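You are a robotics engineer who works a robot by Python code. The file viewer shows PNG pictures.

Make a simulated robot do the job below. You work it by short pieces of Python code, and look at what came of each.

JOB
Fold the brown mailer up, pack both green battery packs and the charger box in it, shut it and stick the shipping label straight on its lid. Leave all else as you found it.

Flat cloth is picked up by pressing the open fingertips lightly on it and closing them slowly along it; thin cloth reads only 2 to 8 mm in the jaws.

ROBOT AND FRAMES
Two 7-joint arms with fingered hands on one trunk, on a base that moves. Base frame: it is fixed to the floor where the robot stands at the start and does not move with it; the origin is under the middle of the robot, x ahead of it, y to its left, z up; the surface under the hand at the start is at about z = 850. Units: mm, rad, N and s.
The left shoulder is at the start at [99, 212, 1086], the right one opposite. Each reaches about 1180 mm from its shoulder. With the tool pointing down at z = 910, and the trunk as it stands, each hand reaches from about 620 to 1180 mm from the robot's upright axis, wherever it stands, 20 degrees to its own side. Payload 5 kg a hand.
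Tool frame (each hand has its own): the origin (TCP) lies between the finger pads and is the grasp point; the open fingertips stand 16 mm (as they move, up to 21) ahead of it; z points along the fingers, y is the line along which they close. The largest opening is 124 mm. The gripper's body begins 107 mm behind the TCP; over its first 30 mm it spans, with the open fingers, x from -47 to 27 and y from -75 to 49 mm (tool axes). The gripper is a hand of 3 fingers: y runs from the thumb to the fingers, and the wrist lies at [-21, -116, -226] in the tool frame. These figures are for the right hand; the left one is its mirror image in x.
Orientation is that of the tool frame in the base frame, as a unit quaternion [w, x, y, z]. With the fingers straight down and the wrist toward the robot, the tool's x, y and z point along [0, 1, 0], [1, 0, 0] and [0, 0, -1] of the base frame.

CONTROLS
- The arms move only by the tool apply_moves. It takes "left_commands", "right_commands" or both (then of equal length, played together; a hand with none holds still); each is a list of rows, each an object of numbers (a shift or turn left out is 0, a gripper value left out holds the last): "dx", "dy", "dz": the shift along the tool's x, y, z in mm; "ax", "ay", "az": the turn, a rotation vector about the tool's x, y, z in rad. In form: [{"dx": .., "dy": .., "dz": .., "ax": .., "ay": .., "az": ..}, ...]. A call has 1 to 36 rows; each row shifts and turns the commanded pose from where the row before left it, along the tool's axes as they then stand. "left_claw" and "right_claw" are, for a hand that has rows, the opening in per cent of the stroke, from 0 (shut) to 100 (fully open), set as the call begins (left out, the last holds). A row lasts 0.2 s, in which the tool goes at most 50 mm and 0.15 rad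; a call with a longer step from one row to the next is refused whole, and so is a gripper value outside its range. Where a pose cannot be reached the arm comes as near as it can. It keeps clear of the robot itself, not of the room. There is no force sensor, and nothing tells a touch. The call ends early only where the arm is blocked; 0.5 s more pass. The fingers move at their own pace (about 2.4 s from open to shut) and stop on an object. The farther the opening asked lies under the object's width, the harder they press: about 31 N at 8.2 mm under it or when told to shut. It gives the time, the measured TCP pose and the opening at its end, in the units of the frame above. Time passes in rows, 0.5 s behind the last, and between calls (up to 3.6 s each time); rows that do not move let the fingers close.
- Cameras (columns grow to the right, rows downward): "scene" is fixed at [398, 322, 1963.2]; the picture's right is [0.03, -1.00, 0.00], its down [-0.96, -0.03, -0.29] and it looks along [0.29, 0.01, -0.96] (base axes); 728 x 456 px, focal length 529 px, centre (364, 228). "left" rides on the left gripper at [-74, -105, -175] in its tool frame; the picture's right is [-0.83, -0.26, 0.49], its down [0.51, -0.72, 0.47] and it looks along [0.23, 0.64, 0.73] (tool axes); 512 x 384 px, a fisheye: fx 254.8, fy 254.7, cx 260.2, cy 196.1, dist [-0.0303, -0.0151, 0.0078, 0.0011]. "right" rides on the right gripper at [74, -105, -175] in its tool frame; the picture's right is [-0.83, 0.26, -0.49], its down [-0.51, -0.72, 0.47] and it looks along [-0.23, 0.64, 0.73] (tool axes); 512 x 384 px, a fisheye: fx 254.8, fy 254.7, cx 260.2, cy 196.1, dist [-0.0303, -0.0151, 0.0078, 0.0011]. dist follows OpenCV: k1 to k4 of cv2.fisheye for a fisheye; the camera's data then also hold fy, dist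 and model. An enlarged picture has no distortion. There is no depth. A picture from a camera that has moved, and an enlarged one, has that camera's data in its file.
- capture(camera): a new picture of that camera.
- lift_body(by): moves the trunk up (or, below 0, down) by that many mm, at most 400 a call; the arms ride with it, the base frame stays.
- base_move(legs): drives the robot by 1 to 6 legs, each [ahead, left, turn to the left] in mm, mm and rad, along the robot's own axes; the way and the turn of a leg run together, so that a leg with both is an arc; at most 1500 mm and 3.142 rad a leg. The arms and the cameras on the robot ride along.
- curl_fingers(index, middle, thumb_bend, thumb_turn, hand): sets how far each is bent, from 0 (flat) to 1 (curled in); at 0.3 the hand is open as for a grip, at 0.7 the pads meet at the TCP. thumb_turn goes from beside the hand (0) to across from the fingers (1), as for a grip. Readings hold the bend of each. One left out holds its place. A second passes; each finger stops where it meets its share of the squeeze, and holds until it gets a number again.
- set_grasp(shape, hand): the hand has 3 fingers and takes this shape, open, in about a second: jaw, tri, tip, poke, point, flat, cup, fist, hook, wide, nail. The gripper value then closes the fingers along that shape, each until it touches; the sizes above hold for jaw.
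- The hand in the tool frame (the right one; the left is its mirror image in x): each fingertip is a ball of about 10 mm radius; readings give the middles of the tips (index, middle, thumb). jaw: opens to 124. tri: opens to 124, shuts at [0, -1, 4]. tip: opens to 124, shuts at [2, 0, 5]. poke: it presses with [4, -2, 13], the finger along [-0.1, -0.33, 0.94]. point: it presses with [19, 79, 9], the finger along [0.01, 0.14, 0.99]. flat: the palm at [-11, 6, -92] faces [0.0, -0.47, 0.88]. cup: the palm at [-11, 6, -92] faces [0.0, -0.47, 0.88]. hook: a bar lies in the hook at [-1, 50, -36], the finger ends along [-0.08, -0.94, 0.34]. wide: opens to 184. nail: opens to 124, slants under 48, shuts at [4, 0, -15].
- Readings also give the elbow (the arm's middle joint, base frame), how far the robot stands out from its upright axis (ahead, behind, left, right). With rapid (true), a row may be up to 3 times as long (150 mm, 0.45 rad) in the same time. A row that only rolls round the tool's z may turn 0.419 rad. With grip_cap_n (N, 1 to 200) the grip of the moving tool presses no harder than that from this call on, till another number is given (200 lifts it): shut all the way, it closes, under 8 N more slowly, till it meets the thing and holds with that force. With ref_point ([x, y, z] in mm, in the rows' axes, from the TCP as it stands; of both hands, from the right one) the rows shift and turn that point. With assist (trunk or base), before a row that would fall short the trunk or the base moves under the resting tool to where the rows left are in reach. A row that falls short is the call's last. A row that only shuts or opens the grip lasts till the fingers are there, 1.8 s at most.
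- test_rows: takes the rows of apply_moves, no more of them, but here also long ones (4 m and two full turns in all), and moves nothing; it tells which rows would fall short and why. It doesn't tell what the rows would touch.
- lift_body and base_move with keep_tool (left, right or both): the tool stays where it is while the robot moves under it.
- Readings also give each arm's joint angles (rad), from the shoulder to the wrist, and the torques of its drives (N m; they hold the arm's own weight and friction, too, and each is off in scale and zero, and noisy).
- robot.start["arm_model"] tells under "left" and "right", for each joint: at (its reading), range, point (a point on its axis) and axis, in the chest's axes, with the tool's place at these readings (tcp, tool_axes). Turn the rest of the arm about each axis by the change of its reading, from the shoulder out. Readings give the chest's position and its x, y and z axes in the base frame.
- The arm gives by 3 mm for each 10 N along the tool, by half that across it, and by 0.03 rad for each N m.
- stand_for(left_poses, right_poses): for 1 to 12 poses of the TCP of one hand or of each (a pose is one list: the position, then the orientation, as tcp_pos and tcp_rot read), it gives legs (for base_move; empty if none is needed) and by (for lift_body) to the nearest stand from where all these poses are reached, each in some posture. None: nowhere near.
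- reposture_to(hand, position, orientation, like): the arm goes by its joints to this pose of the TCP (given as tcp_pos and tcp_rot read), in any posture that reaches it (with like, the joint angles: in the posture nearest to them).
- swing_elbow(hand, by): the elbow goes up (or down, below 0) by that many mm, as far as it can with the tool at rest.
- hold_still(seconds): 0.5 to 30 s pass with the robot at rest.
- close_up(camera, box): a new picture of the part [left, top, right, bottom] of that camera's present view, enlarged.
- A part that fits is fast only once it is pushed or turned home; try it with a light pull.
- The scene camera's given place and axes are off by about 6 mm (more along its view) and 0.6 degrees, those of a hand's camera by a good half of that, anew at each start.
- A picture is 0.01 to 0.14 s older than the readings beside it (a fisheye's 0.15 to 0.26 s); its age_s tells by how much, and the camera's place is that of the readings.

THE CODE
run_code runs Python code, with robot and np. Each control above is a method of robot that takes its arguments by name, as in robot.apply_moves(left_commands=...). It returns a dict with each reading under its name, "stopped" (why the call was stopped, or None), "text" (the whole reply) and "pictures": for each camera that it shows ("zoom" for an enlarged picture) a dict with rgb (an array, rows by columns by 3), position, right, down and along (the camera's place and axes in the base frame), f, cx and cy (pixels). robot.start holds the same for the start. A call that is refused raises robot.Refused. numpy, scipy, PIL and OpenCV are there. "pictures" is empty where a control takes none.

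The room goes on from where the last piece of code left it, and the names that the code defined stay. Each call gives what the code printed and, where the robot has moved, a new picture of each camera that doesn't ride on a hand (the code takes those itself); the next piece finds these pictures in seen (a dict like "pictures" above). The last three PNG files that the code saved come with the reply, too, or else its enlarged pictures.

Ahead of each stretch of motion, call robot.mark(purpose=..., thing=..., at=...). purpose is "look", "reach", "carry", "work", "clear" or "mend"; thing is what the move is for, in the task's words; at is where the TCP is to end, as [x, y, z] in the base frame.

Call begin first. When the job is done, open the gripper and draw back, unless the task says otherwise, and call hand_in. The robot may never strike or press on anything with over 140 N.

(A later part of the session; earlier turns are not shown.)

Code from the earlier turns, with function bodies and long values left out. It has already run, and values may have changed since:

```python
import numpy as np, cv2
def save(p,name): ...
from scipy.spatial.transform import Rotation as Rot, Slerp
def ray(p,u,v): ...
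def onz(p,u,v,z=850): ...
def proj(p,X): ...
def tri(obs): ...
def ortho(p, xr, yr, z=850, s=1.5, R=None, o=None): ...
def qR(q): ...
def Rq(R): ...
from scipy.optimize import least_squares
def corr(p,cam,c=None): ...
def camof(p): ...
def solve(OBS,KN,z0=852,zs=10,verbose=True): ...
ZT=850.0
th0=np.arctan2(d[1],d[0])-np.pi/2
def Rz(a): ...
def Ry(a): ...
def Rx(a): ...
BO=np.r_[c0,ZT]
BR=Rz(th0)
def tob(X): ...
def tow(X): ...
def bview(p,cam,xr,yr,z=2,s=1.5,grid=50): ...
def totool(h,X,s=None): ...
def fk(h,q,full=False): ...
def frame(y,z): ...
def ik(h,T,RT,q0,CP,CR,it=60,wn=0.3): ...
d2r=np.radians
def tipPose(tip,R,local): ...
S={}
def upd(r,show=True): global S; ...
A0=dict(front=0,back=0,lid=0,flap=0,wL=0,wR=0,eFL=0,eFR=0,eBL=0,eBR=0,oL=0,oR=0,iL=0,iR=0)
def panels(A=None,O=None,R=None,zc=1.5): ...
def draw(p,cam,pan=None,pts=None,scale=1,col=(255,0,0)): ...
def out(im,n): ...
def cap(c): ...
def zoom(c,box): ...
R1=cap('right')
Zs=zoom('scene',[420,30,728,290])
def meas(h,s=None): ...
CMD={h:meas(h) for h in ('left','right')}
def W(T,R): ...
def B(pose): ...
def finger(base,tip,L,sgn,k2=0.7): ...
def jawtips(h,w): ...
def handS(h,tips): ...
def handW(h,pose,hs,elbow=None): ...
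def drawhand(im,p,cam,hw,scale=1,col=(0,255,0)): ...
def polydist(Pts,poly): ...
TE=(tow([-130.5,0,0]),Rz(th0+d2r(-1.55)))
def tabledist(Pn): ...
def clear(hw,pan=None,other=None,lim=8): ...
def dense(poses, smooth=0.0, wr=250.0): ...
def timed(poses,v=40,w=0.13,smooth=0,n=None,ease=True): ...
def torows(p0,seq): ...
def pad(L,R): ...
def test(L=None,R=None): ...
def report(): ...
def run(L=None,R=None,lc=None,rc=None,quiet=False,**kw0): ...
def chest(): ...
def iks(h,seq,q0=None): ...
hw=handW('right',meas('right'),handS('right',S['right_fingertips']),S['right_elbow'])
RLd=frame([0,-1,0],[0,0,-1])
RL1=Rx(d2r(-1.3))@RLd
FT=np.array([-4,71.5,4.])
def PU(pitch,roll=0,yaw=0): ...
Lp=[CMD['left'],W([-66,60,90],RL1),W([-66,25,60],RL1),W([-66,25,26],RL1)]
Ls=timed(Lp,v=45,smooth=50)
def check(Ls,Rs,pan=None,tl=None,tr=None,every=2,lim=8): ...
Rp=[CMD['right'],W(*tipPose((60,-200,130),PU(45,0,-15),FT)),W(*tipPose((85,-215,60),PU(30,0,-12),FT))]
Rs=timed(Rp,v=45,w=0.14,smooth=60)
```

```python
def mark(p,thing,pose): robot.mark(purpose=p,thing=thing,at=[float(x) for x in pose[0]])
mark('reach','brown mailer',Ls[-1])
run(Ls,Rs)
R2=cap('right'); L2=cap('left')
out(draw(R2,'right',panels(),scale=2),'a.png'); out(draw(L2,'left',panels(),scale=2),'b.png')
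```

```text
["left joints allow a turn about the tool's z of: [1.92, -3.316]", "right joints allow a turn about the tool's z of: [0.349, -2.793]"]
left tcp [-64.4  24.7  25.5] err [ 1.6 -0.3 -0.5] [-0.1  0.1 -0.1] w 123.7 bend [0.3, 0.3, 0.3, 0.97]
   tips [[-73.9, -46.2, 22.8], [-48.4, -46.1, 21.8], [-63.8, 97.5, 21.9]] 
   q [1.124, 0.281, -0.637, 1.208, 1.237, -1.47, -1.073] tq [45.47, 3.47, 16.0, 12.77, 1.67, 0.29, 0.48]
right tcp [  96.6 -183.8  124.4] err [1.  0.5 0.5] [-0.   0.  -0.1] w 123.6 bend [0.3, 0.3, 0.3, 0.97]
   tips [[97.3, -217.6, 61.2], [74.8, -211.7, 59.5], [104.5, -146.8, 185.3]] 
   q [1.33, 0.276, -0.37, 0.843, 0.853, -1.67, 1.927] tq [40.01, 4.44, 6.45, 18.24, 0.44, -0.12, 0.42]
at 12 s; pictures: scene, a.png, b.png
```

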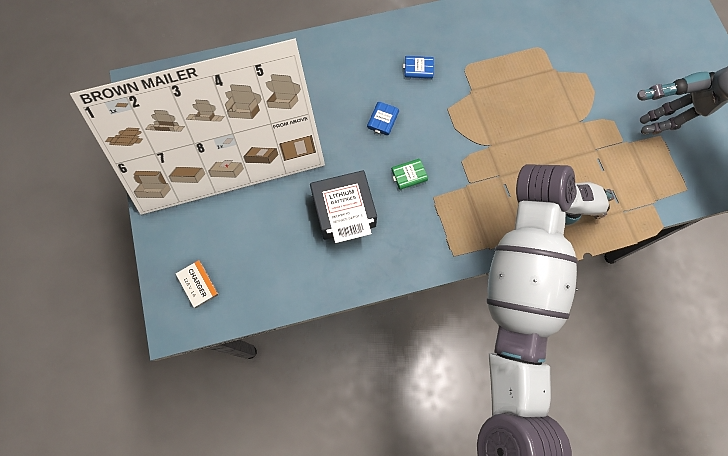

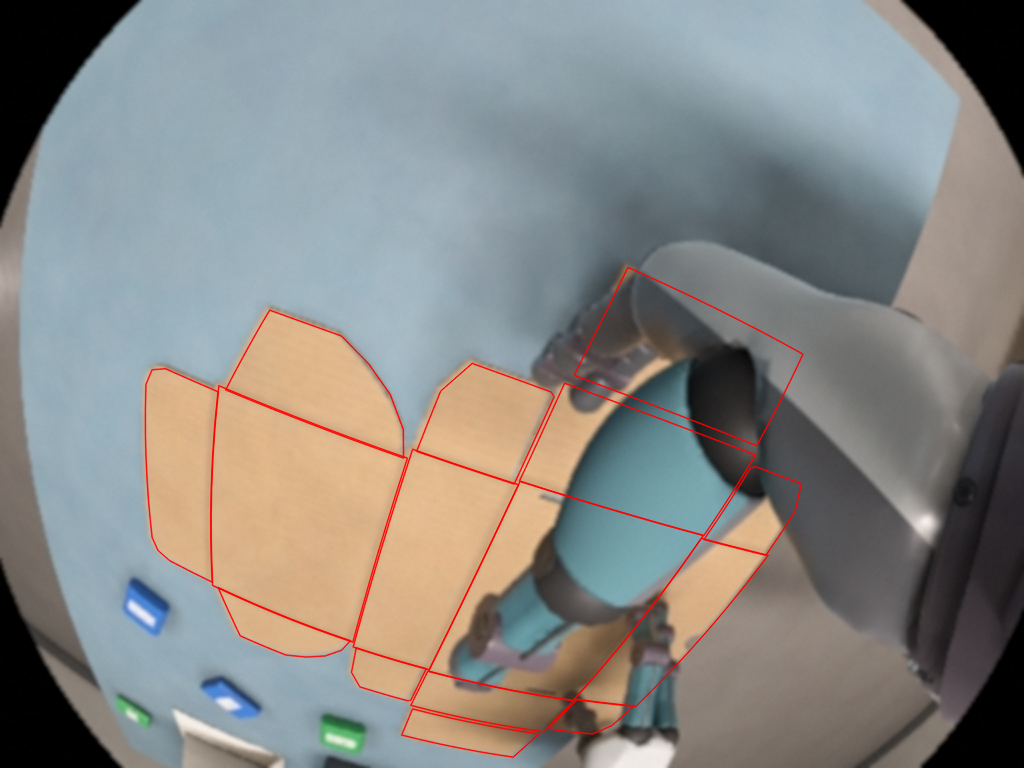

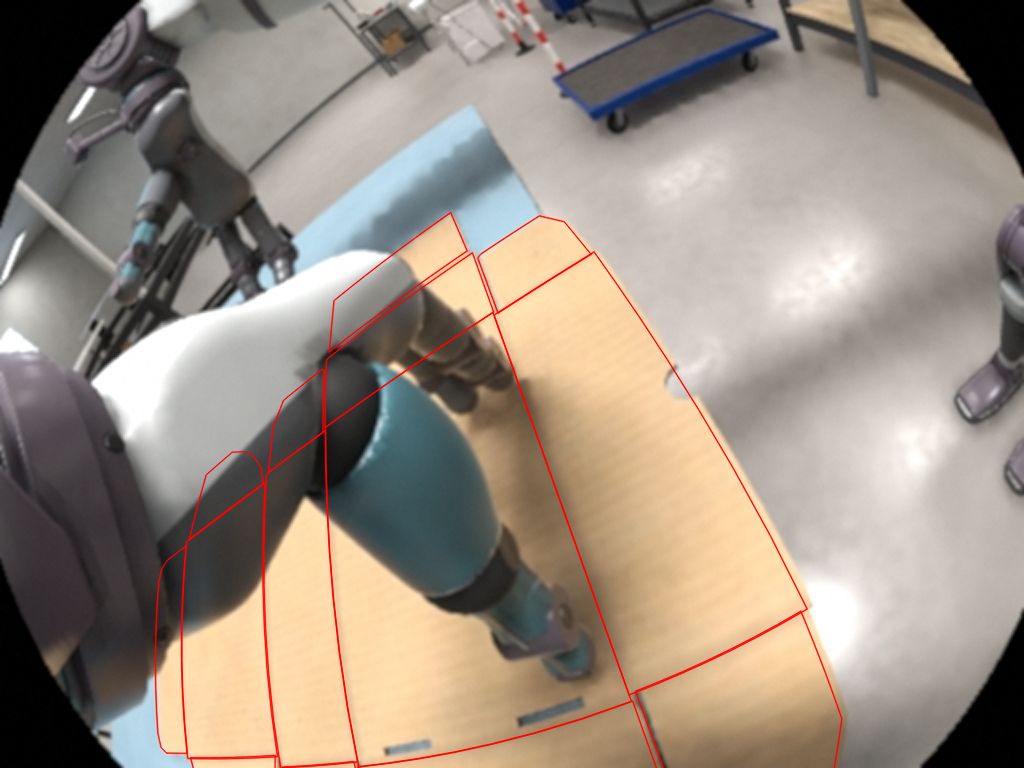

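```python
Ls=timed([CMD['left'],W([-67,25,13],RL1)],v=6)
mark('work','brown mailer',Ls[-1])
run(Ls)
```

```text
["left joints allow a turn about the tool's z of: [1.92, -3.316]"]
left tcp [-65.9  22.   16.7] err [ 1.1 -3.   3.7] [-0.2 -0.1  0. ] w 123.7 bend [0.3, 0.3, 0.3, 0.97]
   tips [[-75.2, -48.9, 14.2], [-49.4, -50.0, 13.1], [-65.4, 94.8, 13.0]] 
   q [1.114, 0.278, -0.637, 1.199, 1.234, -1.456, -1.087] tq [40.83, 4.28, 13.81, 10.18, 1.13, -0.21, 0.49]
right tcp [  96.3 -183.6  124.1] err [0.6 0.6 0.2] [-0.1 -0.1 -0. ] w 123.6 bend [0.3, 0.3, 0.3, 0.97]
   tips [[97.1, -217.5, 60.9], [74.6, -211.6, 59.1], [103.9, -146.7, 185.0]] 
   q [1.33, 0.276, -0.37, 0.843, 0.852, -1.669, 1.929] tq [39.95, 3.38, 6.74, 18.43, 0.52, -0.27, 0.42]
at 14 s; pictures: scene
```

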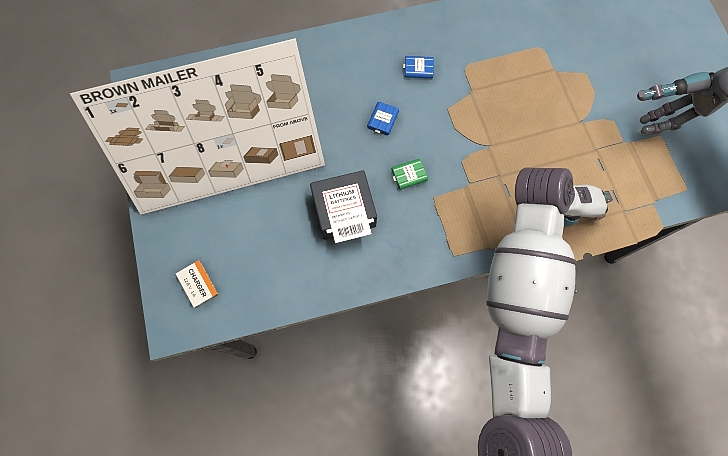

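```python
Ls=timed([CMD['left'],W([-164,25,13.3],Rz(d2r(-1.55))@RL1)],v=18)
mark('work','brown mailer',Ls[-1])
run(Ls)
BO0,BR0=BO.copy(),BR.copy()
O1=tow([-97,-4,0]); R1b=BR@Rz(d2r(-1.55))
R2=cap('right'); L2=cap('left'); Zs=zoom('scene',[420,70,728,330])
pn=panels(None,O1,R1b)
out(draw(R2,'right',pn,scale=2),'a.png'); out(draw(L2,'left',pn,scale=2),'b.png'); out(draw(Zs,'scene',pn,scale=1.5),'c.png')
```

```text
["left joints allow a turn about the tool's z of: [2.443, -3.142]"]
left tcp [-162.7   23.9   15.6] err [ 1.3 -1.1  2.3] [-0.5 -0.2  0.3] w 116.2 bend [0.3, 0.3, 0.35, 0.97]
   tips [[-173.6, -46.8, 13.4], [-147.8, -48.5, 12.4], [-163.3, 95.4, 11.1]] 
   q [0.951, 0.382, -0.628, 1.539, 1.229, -1.471, -0.946] tq [35.27, 5.06, 13.71, 10.32, 1.21, -0.71, 0.44]
right tcp [  96.2 -183.5  124.2] err [0.6 0.7 0.3] [-0.1 -0.1 -0. ] w 123.6 bend [0.3, 0.3, 0.3, 0.97]
   tips [[97.0, -217.4, 61.0], [74.5, -211.5, 59.2], [103.8, -146.5, 185.1]] 
   q [1.328, 0.276, -0.37, 0.846, 0.853, -1.67, 1.929] tq [40.33, 4.37, 6.33, 17.82, 0.49, -0.13, 0.36]
at 16 s; pictures: scene, a.png, b.png, c.png
```

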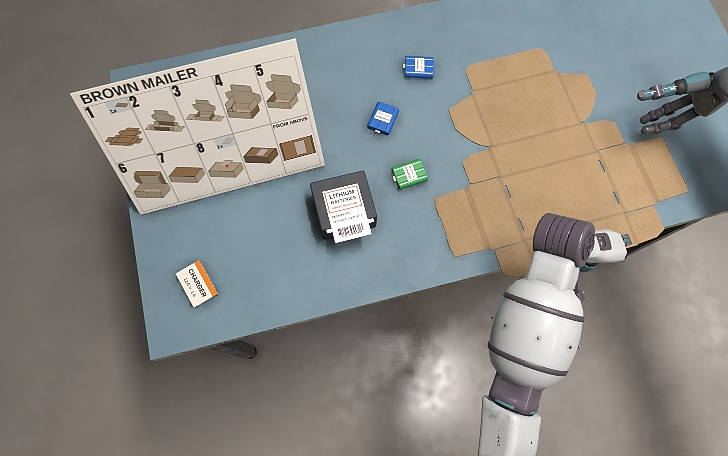

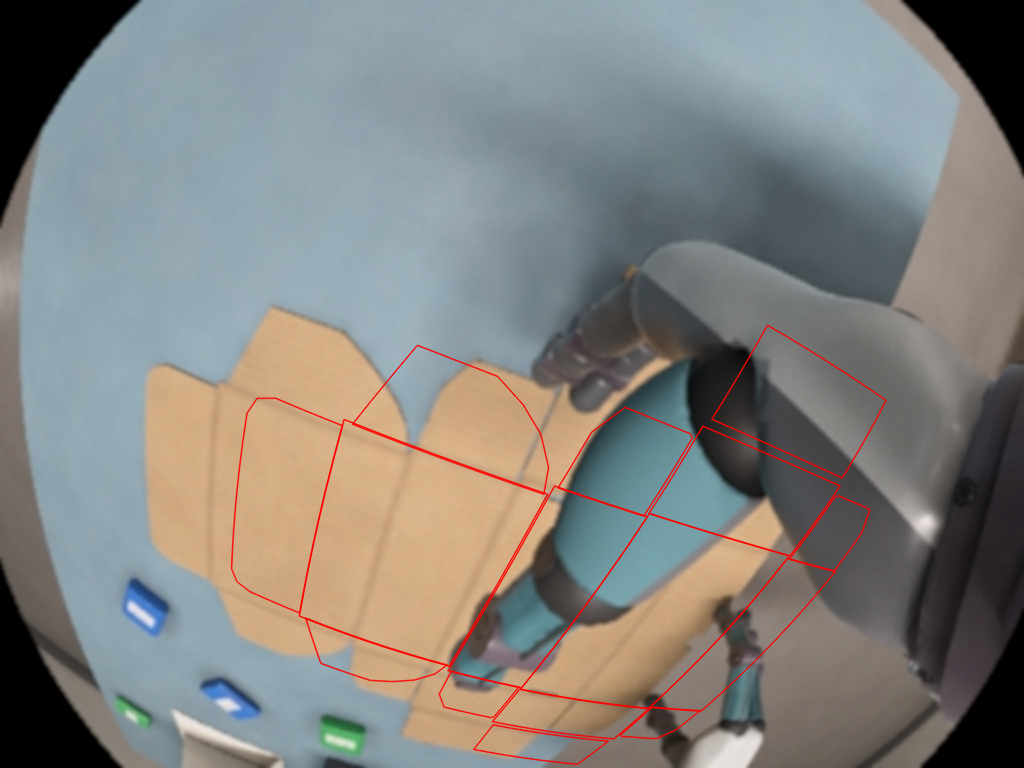

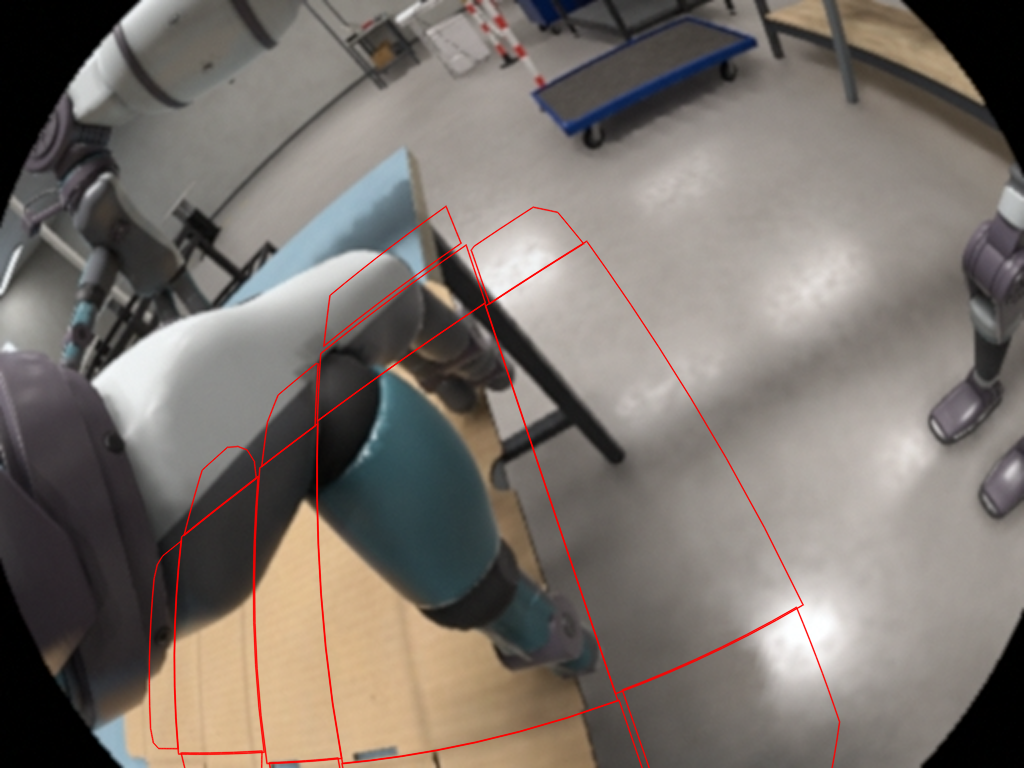

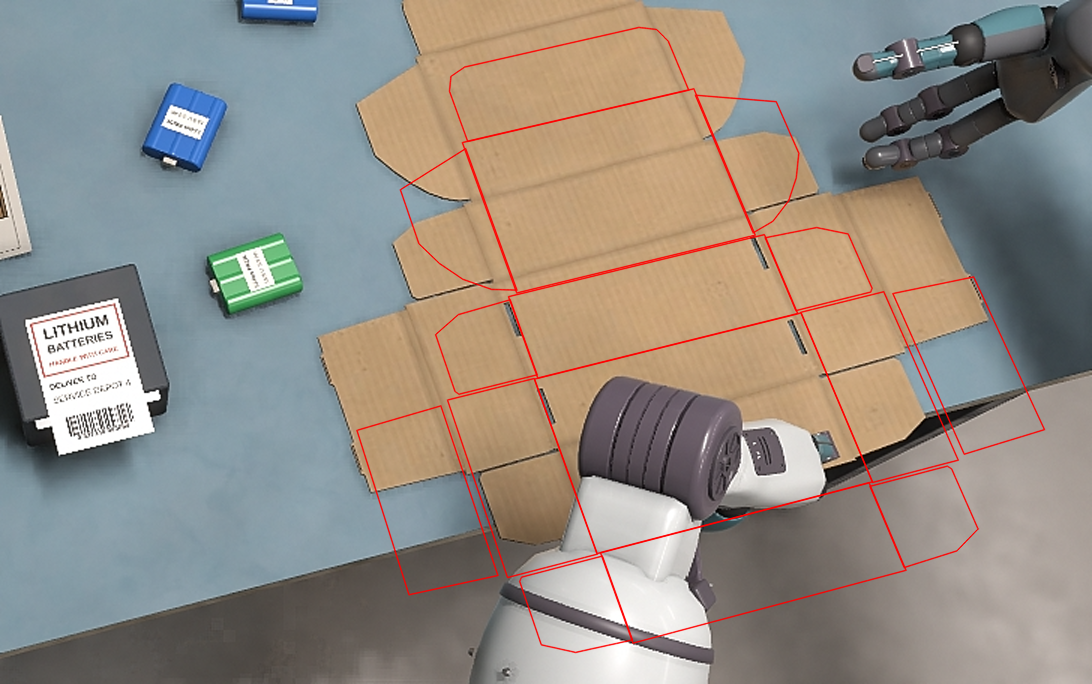

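```python
def fit(obs,free,A=None,pose=(0,0,0,0),prior=None,O=None,R=None):
    # obs: (pic,cam,panel,vertex,u,v); free: names among x,y,yaw,pitch and fold angles. pose relative to BO,BR
    O=BO if O is None else O; R=BR if R is None else R
    A=dict(A or {}); base=dict(zip(('x','y','yaw','pitch'),pose)); base.update({k:A.get(k,0) for k in A0})
    def build(v):
        d=dict(base); d.update(zip(free,v))
        return d,O+R@np.array([d['x'],d['y'],0]),R@Rz(d2r(d['yaw']))@Ry(d2r(d['pitch']))
    def res(v):
        d,o,r=build(v); pn=panels({k:d[k] for k in A0},o,r); e=[]
        for p,c,n,i,u,vv in obs:
            q=corr(p,c); X=pn[n][i]; e.append(np.cross(X-q['position'],ray(q,u,vv)))
        return np.r_[np.concatenate(e),(v-np.array([base[k] for k in free]))*0.01]
    s=least_squares(res,[base[k] for k in free],loss='soft_l1')
    d,o,r=build(s.x); print({k:round(float(d[k]),1) for k in free},'res',np.linalg.norm(res(s.x)[:3*len(obs)].reshape(-1,3),axis=1).round(1))
    return {k:d[k] for k in A0},o,r
Zs=zoom('scene',[420,30,728,290])
out(draw(Zs,'scene',panels(None,tow([-2,-4,0]),BR),scale=1.5),'a.png')
Za=zoom('left',[200,120,340,384]); out(draw(Za,'left',panels(None,tow([-2,-4,0]),BR),scale=1.5),'b.png')
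out(draw(R2,'right',panels(None,tow([-2,-4,0]),BR),scale=2),'c.png')
```

```text
at 16 s; pictures: a.png, b.png, c.png
```

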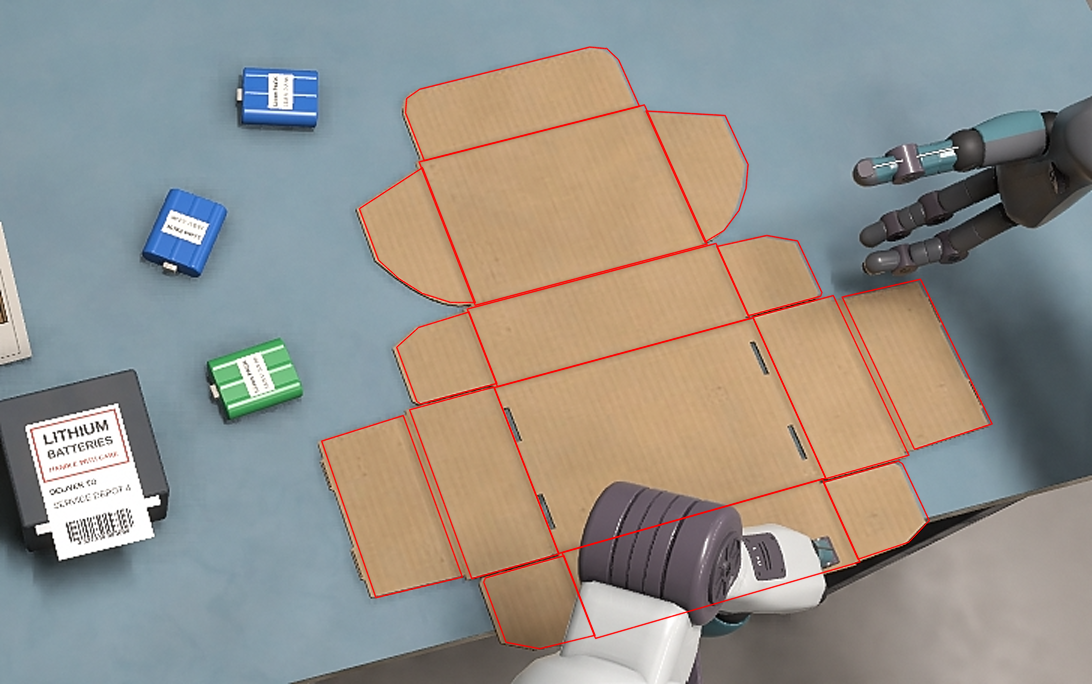

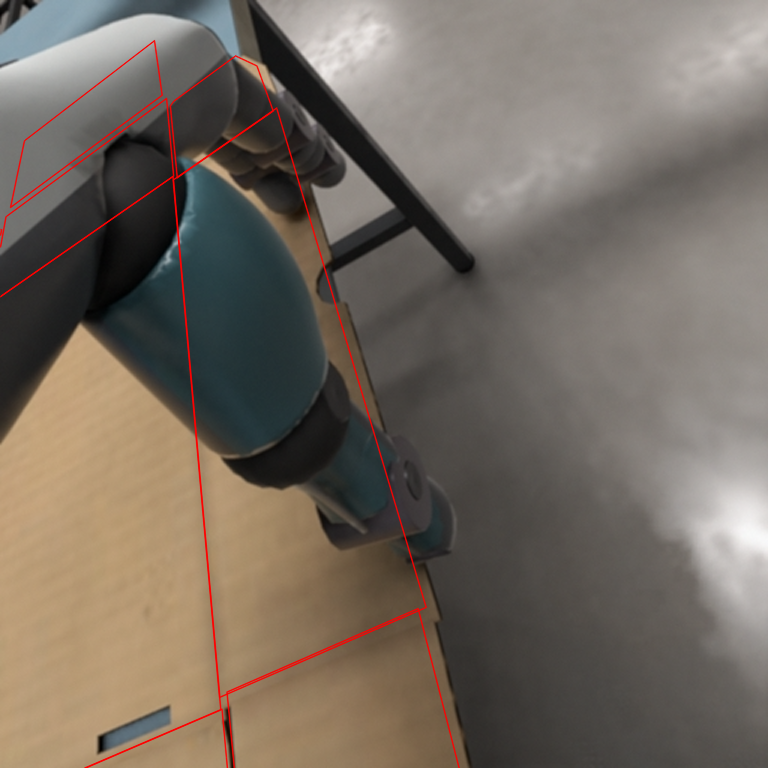

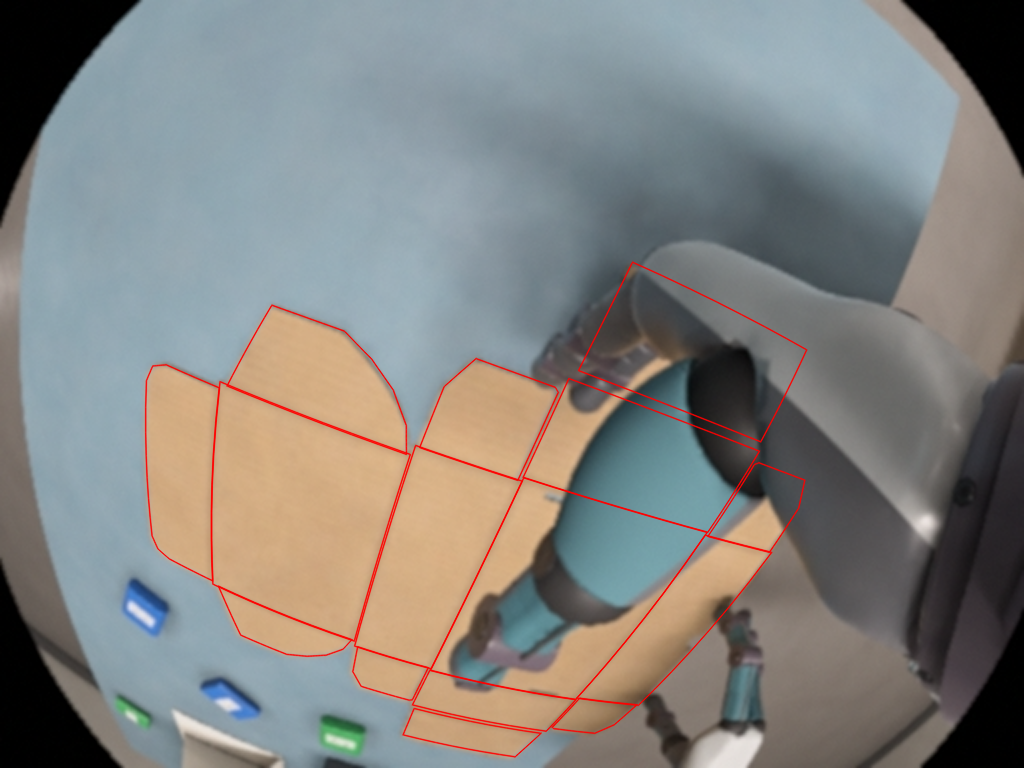

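```python
BO=tow([-2,-2,0])
def FW(pt): return Ry(d2r(pt))@frame([0,0,1],[1,0,0])   # tool z ahead, pitched down by pt; thumb below
tl50=jawtips('left',62); THL=tl50[2]
def frontpt(th,r,off=11.5):
    t=d2r(th); return np.array([-77-r*np.cos(t)-off*np.sin(t),30,1.5+r*np.sin(t)-off*np.cos(t)])
Lp=[CMD['left'],(CMD['left'][0]+BR@[-10,0,30],CMD['left'][1]),W(*tipPose((-195,30,15),FW(48),THL)),W(*tipPose((-176,30,-24),FW(40),THL)),W(*tipPose((-160,30,-25),FW(40),THL))]
tr=jawtips('right',15); FR=(tr[0]+tr[1])/2
Rp=[CMD['right'],W(*tipPose((30,-110,60),PU(60),FR)),W(*tipPose((15,-85,22),PU(60),FR))]
Ls=timed(Lp,v=35,smooth=24); Rs=timed(Rp,v=30,smooth=30,n=12)
print(len(Ls),len(Rs))
check(Ls,Rs,panels(),tl=lambda i:jawtips('left',max(62,124-10*i)),tr=lambda i:jawtips('right',max(15,124-10*i)))
ths=np.arange(0,126,12.5)
Lp2=[W(*tipPose((-146,30,-24),FW(40),THL))]+[W(*tipPose(frontpt(t,np.interp(t,[0,40],[64,58])),FW(np.interp(t,[0,25,125],[40,42,90])),THL)) for t in ths]
check(Lp2,[W(*tipPose((15,-85,13),PU(60),FR))],lambda i:panels({'front':ths[max(i-1,0)]}),tl=tl50,tr=tr,every=1)
test(Ls+Lp2,Rs)
```

```text
17 12
0 L 0/0.56  | R 0/0.34 
2 L 0/0.78  | R 0/0.32 
4 L 0/0.67  | R 0/0.30 
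6 L 0/0.57  | R 0/0.27 
8 L 0/0.50  | R 0/0.26 
10 L 0/0.47  | R 0/0.29 
12 L 0/0.46  | R 0/0.31 
14 L 0/0.46  | R 0/0.32 
16 L 0/0.43  | R 0/0.33 
0 L 0/0.05  | R 0/0.20 index-table:5 index_tip-table:3 middle-table:5 middle_tip-table:3 index-bottom:2 index_tip-bottom:0 middle-bottom:2 middle_tip-bottom:-0
1 L 0/0.06 thumb_tip-table:3 thumb-front:-5 thumb_tip-front:0 | R 0/0.21 index-table:5 index_tip-table:3 middle-table:5 middle_tip-table:3 index-bottom:2 index_tip-bottom:0 middle-bottom:2 middle_tip-bottom:-0
2 L 0/0.07 thumb_tip-table:3 thumb-front:-3 thumb_tip-front:0 | R 0/0.22 index-table:5 index_tip-table:3 middle-table:5 middle_tip-table:3 index-bottom:2 index_tip-bottom:0 middle-bottom:2 middle_tip-bottom:-0
3 L 0/0.10 thumb-front:-0 thumb_tip-front:0 | R 0/0.23 index-table:5 index_tip-table:3 middle-table:5 middle_tip-table:3 index-bottom:2 index_tip-bottom:0 middle-bottom:2 middle_tip-bottom:-0
4 L 0/0.17 thumb-front:0 thumb_tip-front:0 | R 0/0.24 index-table:5 index_tip-table:3 middle-table:5 middle_tip-table:3 index-bottom:2 index_tip-bottom:0 middle-bottom:2 middle_tip-bottom:-0
5 L 0/0.26 thumb-front:1 thumb_tip-front:-0 | R 0/0.25 index-table:5 index_tip-table:3 middle-table:5 middle_tip-table:3 index-bottom:2 index_tip-bottom:0 middle-bottom:2 middle_tip-bottom:-0
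6 L 0/0.33 thumb-front:2 thumb_tip-front:0 | R 0/0.25 index-table:5 index_tip-table:3 middle-table:5 middle_tip-table:3 index-bottom:2 index_tip-bottom:0 middle-bottom:2 middle_tip-bottom:-0
7 L 0/0.39 thumb-front:2 thumb_tip-front:0 | R 0/0.26 index-table:5 index_tip-table:3 middle-table:5 middle_tip-table:3 index-bottom:2 index_tip-bottom:0 middle-bottom:2 middle_tip-bottom:-0
8 L 0/0.43 thumb-front:3 thumb_tip-front:0 | R 0/0.27 index-table:5 index_tip-table:3 middle-table:5 middle_tip-table:3 index-bottom:2 index_tip-bottom:0 middle-bottom:2 middle_tip-bottom:-0
9 L 0/0.46 thumb-front:3 thumb_tip-front:0 | R 0/0.28 index-table:5 index_tip-table:3 middle-table:5 middle_tip-table:3 index-bottom:2 index_tip-bottom:0 middle-bottom:2 middle_tip-bottom:-0
10 L 0/0.48 thumb-front:4 thumb_tip-front:0 HANDS camera-forearm:34 | R 0/0.28 index-table:5 index_tip-table:3 middle-table:5 middle_tip-table:3 index-bottom:2 index_tip-bottom:0 middle-bottom:2 middle_tip-bottom:-0
11 L 0/0.49 thumb-front:4 thumb_tip-front:0 HANDS camera-forearm:26 | R 0/0.29 index-table:5 index_tip-table:3 middle-table:5 middle_tip-table:3 index-bottom:2 index_tip-bottom:0 middle-bottom:2 middle_tip-bottom:-0
every row is in reach
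left fingertips at the last pose, as now bent (base frame): [[879.0, -87.0, 905.0], [872.0, -63.0, 904.0], [741.0, -123.0, 907.0]]
right fingertips at the last pose, as now bent (base frame): [[896.0, -242.0, 845.0], [873.0, -250.0, 844.0], [850.0, -128.0, 918.0]]
at 16 s; pictures: scene
```

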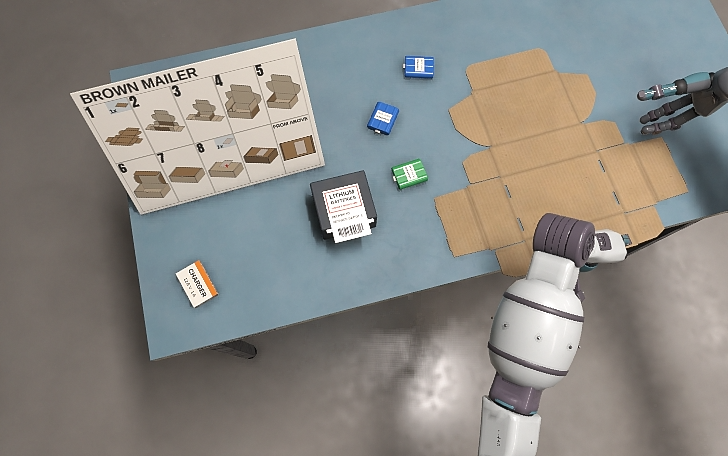

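```python
YF=45
Lp=[CMD['left'],(CMD['left'][0]+BR@[-10,0,30],CMD['left'][1]),W(*tipPose((-195,YF,15),FW(48),THL)),W(*tipPose((-180,YF,-24),FW(40),THL)),W(*tipPose((-168,YF,-26),FW(40),THL))]
Rp=[CMD['right'],W(*tipPose((35,-115,62),PU(60),FR)),W(*tipPose((20,-90,24),PU(60),FR))]
Ls=timed(Lp,v=35,smooth=24); Rs=timed(Rp,v=30,smooth=30,n=len(Ls))
mark('reach','brown mailer front wall',Ls[-1])
run(Ls,Rs,lc=50,rc=12)
print(S['left_fingertips'],S['right_fingertips'])
R2=cap('right'); L2=cap('left')
out(draw(R2,'right',panels(),scale=2),'a.png'); out(draw(L2,'left',panels(),scale=2),'b.png')
```

```text
["left joints allow a turn about the tool's z of: [5.411, -2.967]", "right joints allow a turn about the tool's z of: [0.698, -3.316]"]
left tcp [-142.7   42.9    8. ] err [ 1.  -2.1  0.3] [-0.1  0.2  0.3] w 62.5 bend [0.5, 0.5, 0.5, 1.0]
   tips [[-113.0, 35.1, 36.4], [-112.6, 58.3, 35.5], [-166.4, 42.9, -25.9]] 
   q [0.314, 0.199, -0.504, 1.876, -0.967, -0.614, 1.107] tq [19.39, 0.15, 8.48, 16.78, -0.64, 0.7, 0.6]
right tcp [ 24.5 -77.6  35.2] err [ 0.8 -0.1 -1.2] [-0.3  0.2 -0. ] w 14.6 bend [0.65, 0.65, 0.65, 1.0]
   tips [[32.7, -89.4, 21.7], [9.1, -89.8, 22.0], [25.3, -60.1, 41.2]] 
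   q [1.326, 0.227, -0.855, 1.023, 0.709, -1.777, 2.094] tq [39.04, -2.9, 11.32, 13.83, -0.26, -0.74, 0.46]
[[-8.0, 40.8, 4.3], [15.2, 40.5, 5.2], [0.2, -41.2, 3.8]] [[8.2, 16.9, 5.9], [-15.4, 17.1, 5.5], [0.8, -18.2, 3.5]]
at 21 s; pictures: scene, a.png, b.png
```

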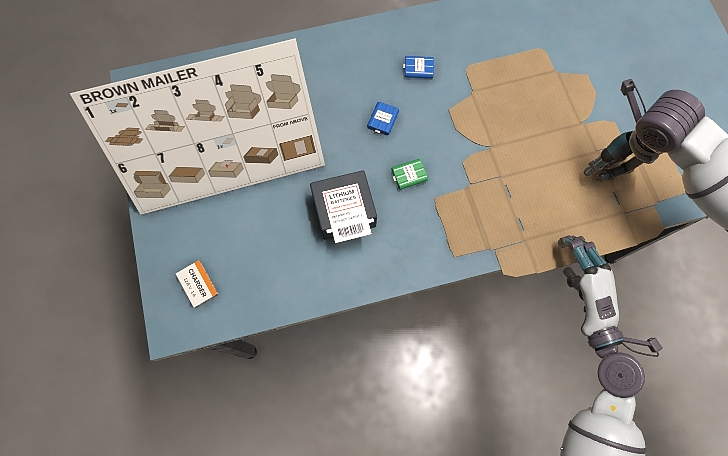

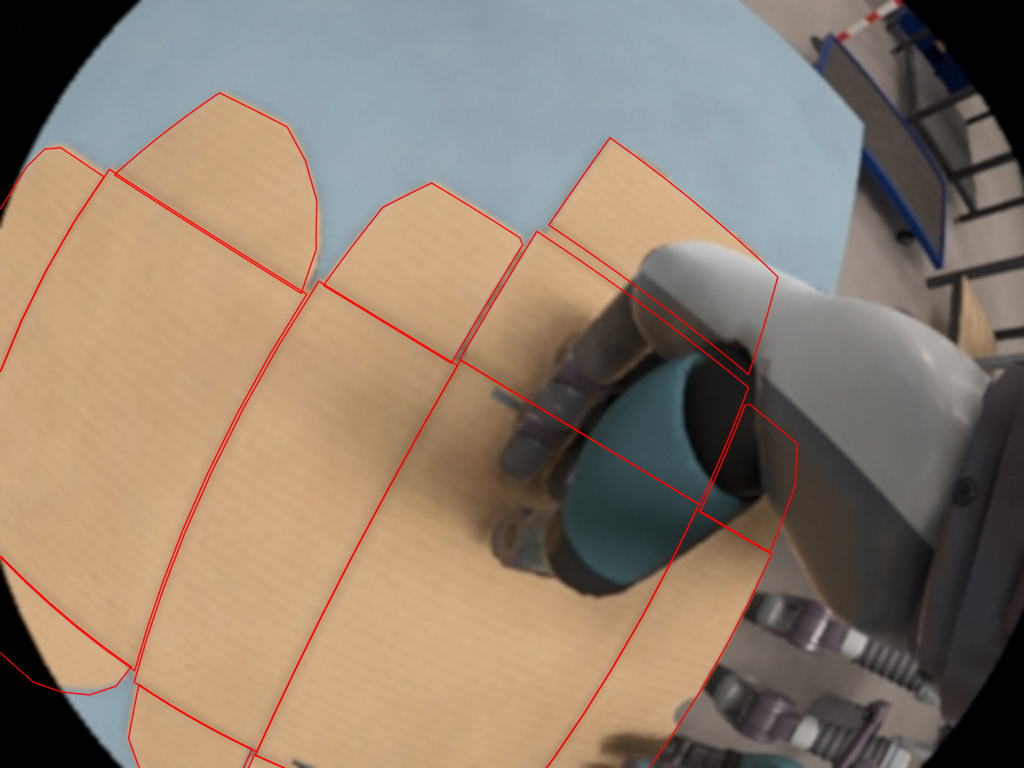

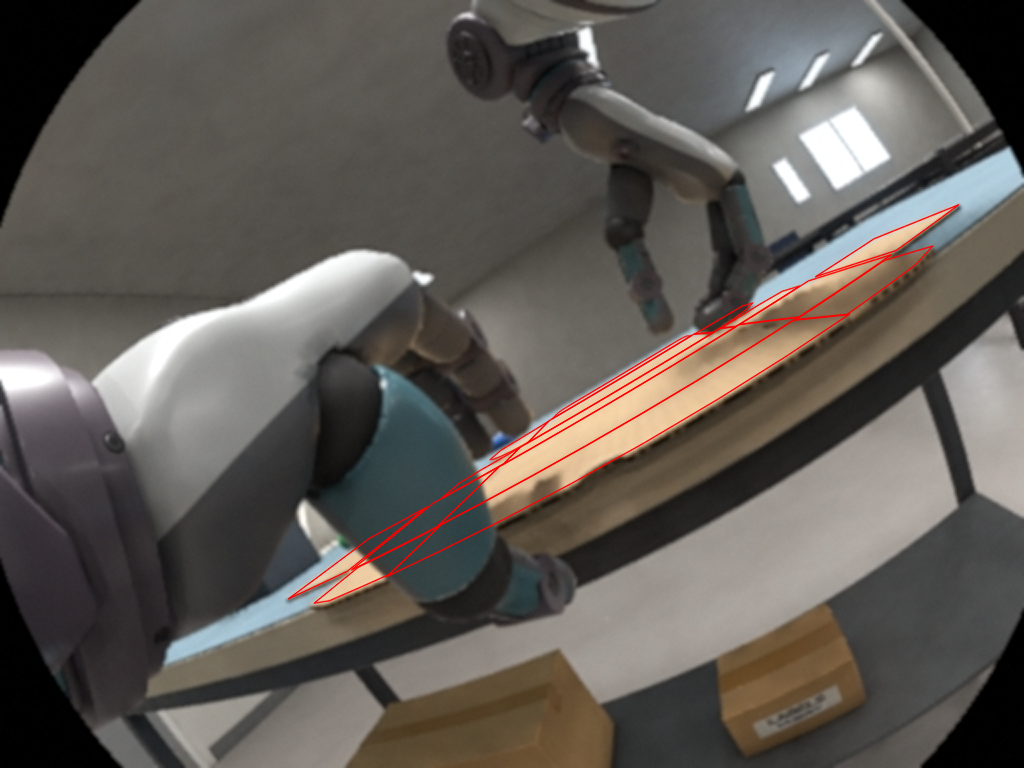

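```python
FR=np.mean(S['right_fingertips'][:2],0); THL=np.array(S['left_fingertips'][2])
def frontpt(th,r,off=11.5,Y=45):
    t=d2r(th); return np.array([-77-r*np.cos(t)-off*np.sin(t),Y,1.5+r*np.sin(t)-off*np.cos(t)])
def Lfront(t): return W(*tipPose(frontpt(t,np.interp(t,[0,40],[66,58])),FW(np.interp(t,[0,25,120],[40,42,85])),THL))
Rs=timed([CMD['right'],W(*tipPose((20,-90,10.5),PU(60),FR))],v=6,n=4)
Ls=timed([CMD['left'],W(*tipPose((-146,45,-25),FW(40),THL))],n=4)
mark('work','brown mailer front wall',Lfront(120))
run(Ls,Rs)
Ls=timed([CMD['left']]+[Lfront(t) for t in np.arange(0,121,7.5)],v=14,w=0.08,smooth=8)
print(len(Ls))
run(Ls)
R2=cap('right'); L2=cap('left'); pn=panels({'front':120})
out(draw(R2,'right',pn,scale=2),'a.png'); out(draw(L2,'left',pn,scale=2),'b.png')
```

```text
["left joints allow a turn about the tool's z of: [2.443, -2.967]", "right joints allow a turn about the tool's z of: [0.698, -3.142]"]
left tcp [-121.3   43.7   10.4] err [ 1.1 -1.1  1.4] [0.  0.4 0.4] w 62.5 bend [0.5, 0.5, 0.5, 1.0]
   tips [[-91.5, 35.9, 38.7], [-91.2, 59.1, 37.9], [-145.1, 43.7, -23.5]] 
   q [0.365, 0.218, -0.529, 1.836, -0.951, -0.632, 1.133] tq [21.31, 0.51, 8.96, 16.07, -0.7, 0.68, 0.64]
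right tcp [ 25.8 -79.8  25.3] err [ 2.2 -1.7  1.4] [-0.2 -0.   0.2] w 14.6 bend [0.66, 0.66, 0.65, 1.0]
   tips [[33.5, -92.1, 13.2], [10.1, -91.0, 12.8], [26.5, -62.3, 31.3]] 
   q [1.316, 0.223, -0.859, 1.004, 0.702, -1.752, 2.086] tq [35.27, -2.36, 9.11, 11.4, -0.07, -1.0, 0.43]
14
["left joints allow a turn about the tool's z of: [3.491, -0.349]"]
left tcp [-17.7  43.6  67.5] err [-0.5 -1.2  2.6] [ 0.  -0.1 -0.4] w 60.5 bend [0.5, 0.5, 0.5, 1.0]
   tips [[23.3, 35.3, 66.8], [23.2, 58.5, 65.9], [-57.1, 41.9, 61.5]] 
   q [0.953, 0.225, -0.586, 1.59, 0.147, -1.393, 0.578] tq [42.35, -0.58, 14.32, 14.74, -0.19, 2.06, 0.78]
right tcp [ 25.1 -79.   27. ] err [ 1.5 -0.9  3.1] [-0.1 -0.3 -0. ] w 15.4 bend [0.64, 0.63, 0.65, 1.0]
   tips [[33.2, -92.1, 13.2], [9.4, -93.4, 13.0], [25.9, -61.5, 33.0]] 
   q [1.318, 0.227, -0.857, 1.011, 0.7, -1.751, 2.089] tq [33.16, -4.39, 8.43, 11.39, 0.39, -1.55, 0.31]
at 27 s; pictures: scene, a.png, b.png
```

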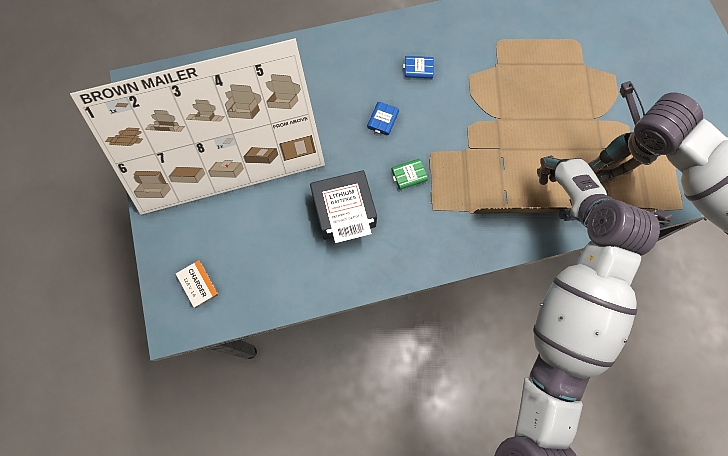

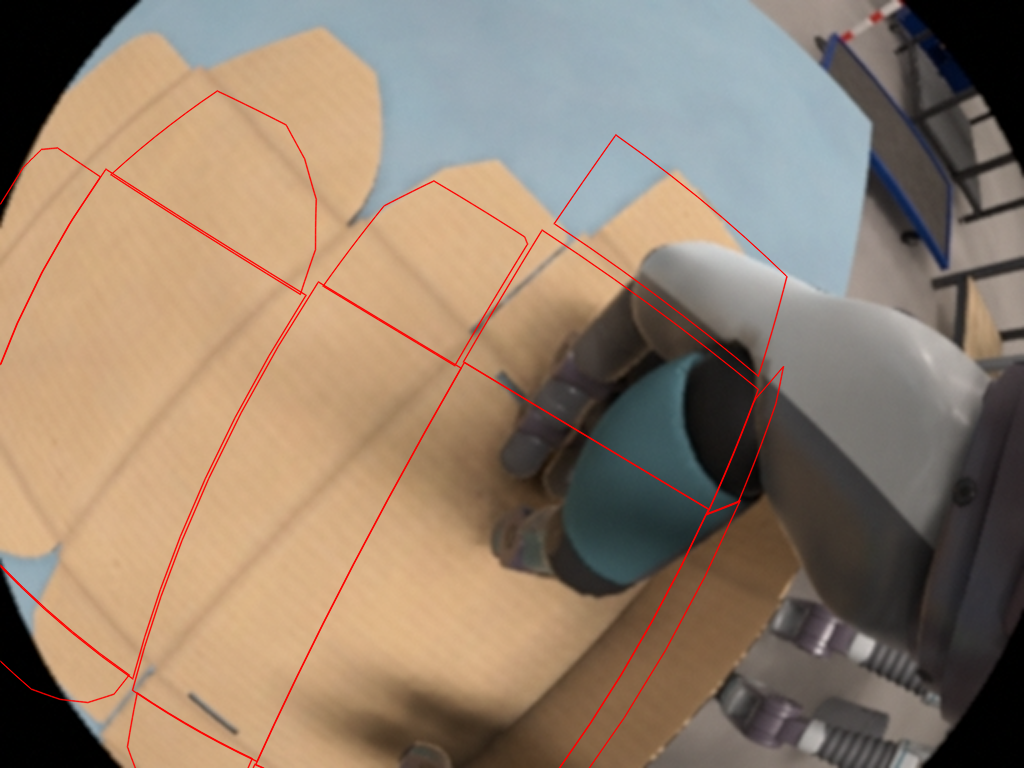

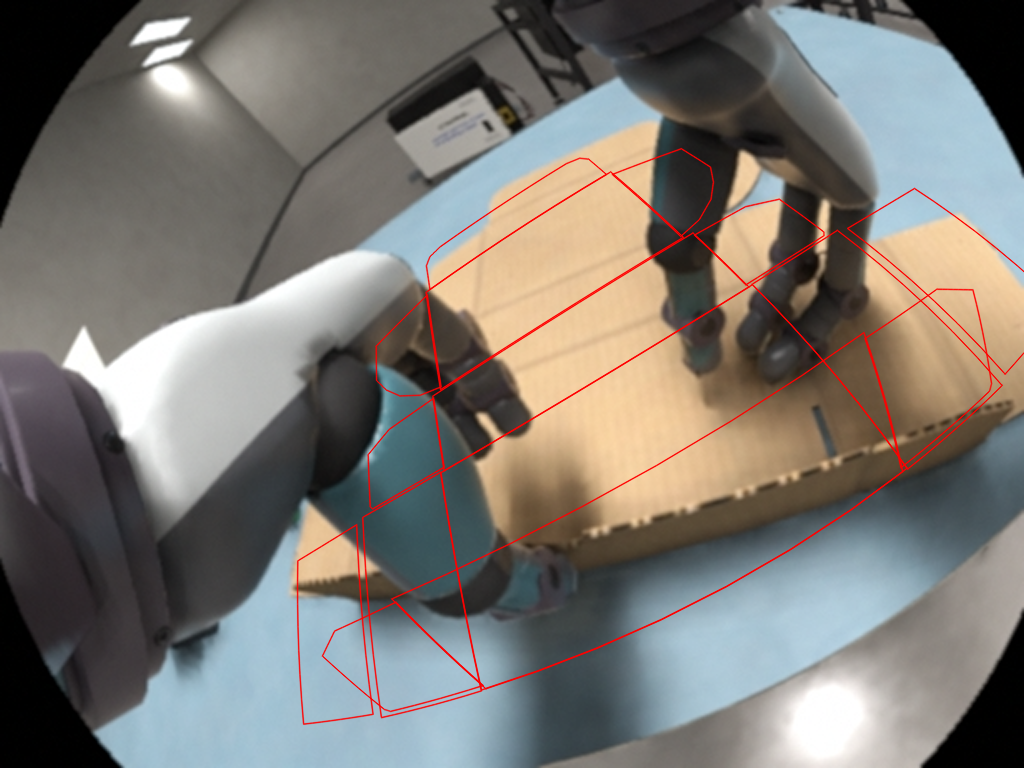

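```python
Zs=zoom('scene',[380,30,700,230]); out(draw(Zs,'scene',None,scale=1.5),'a.png')
Za=zoom('left',[128,128,384,384]); out(draw(Za,'left',None,scale=1.5),'b.png')
Zb=zoom('left',[330,90,512,272]); out(draw(Zb,'left',None,scale=1.5),'c.png')
```

```text
at 27 s; pictures: a.png, b.png, c.png
```

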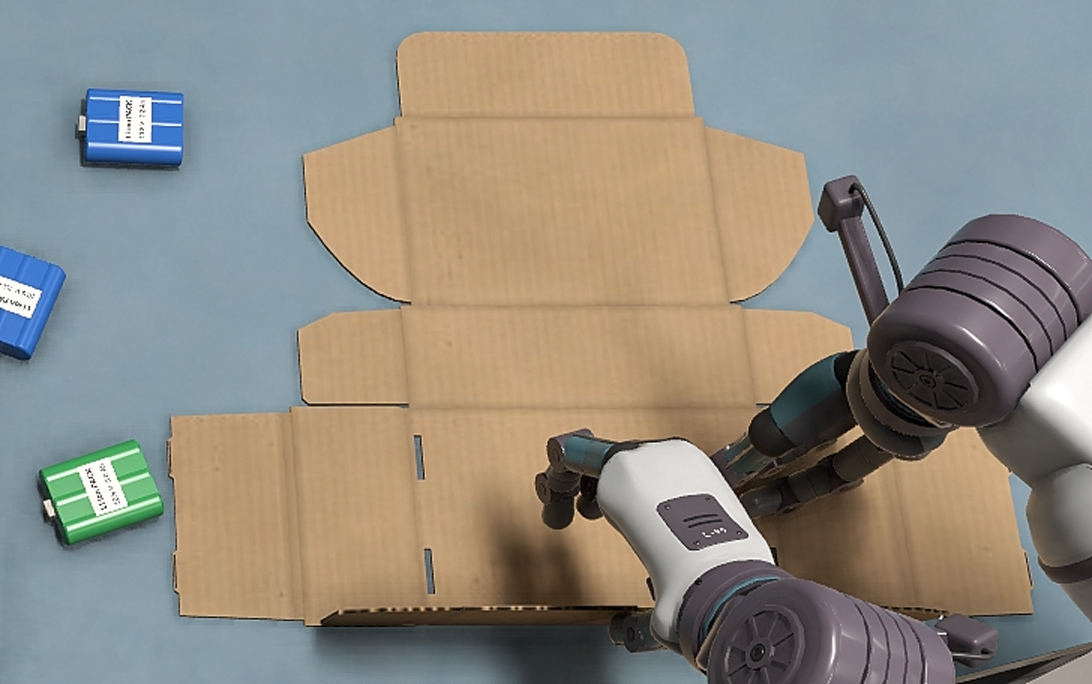

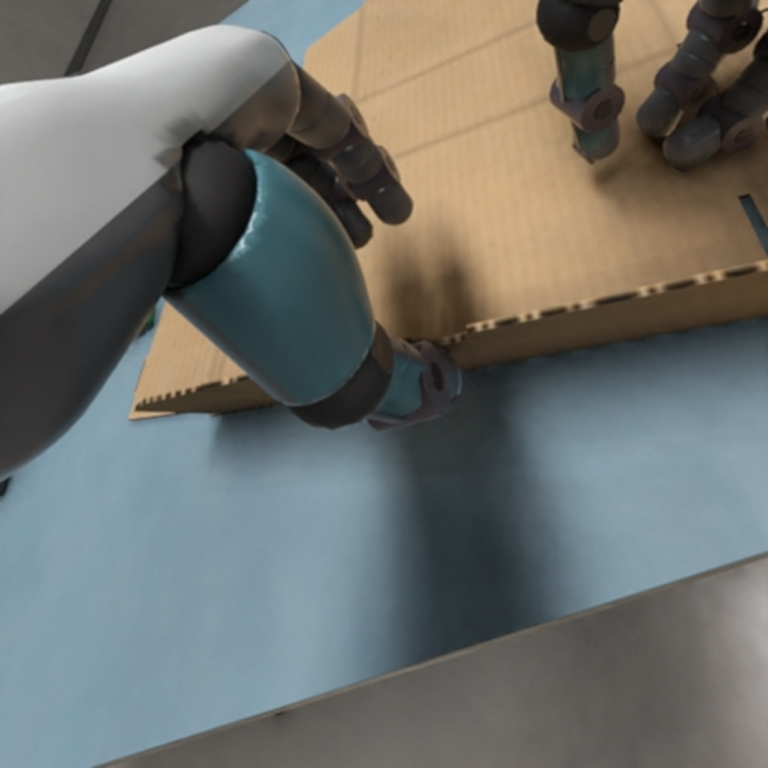

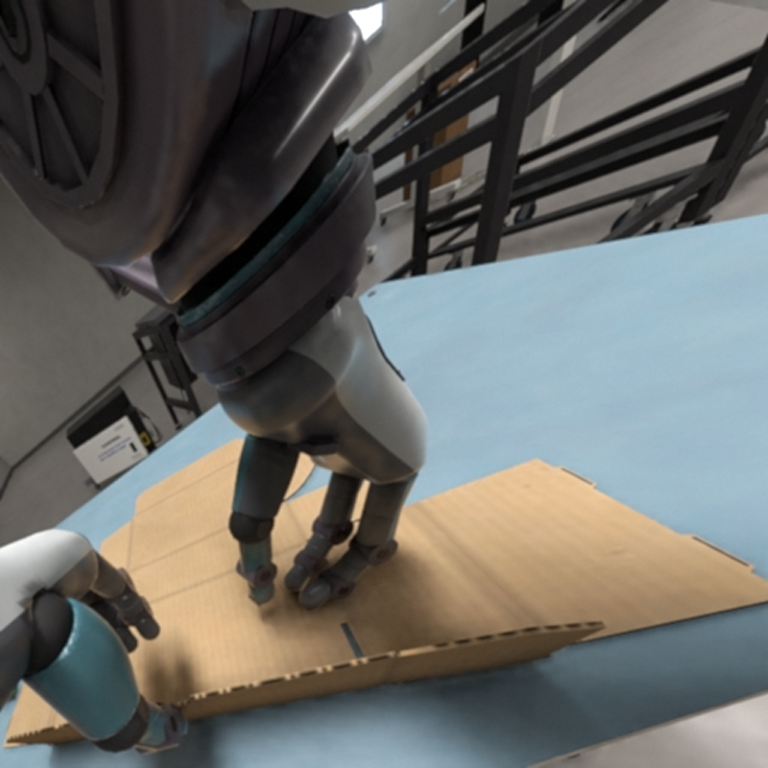

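```python
def ob(p,c,s,lst): return [(p,c,n,i,u/s,v/s) for n,i,u,v in lst]
obs=ob(Zs,'scene',1.5,[('iL',2,171,416),('iL',3,180,616),('wL',5,304,155),('wR',5,804,154),('iR',3,1031,613),('eFL',3,342,609),('front',2,446,606)])
obs+=ob(Zb,'left',1.5,[('eFR',3,603,625),('front',3,396,655),('iR',2,538,460)])+ob(Za,'left',1.5,[('eFL',3,136,407),('iL',3,129,419)])
A,O1,R1b=fit(obs,['x','y','yaw','front','eFL','eFR'],{'front':80},pose=(25,0,-16,0))
pn=panels(A,O1,R1b)
out(draw(Zs,'scene',pn,scale=1.5),'a.png');out(draw(Za,'left',pn,scale=1.5),'b.png')
```

```text
{'x': 36.0, 'y': 3.3, 'yaw': -15.7, 'front': 79.3, 'eFL': -0.2, 'eFR': -2.2} res [ 0.1  0.3  0.3  1.2  2.1  2.4 10.3  0.4  1.5  2.   2.5  2.6]
at 27 s; pictures: a.png, b.png
```

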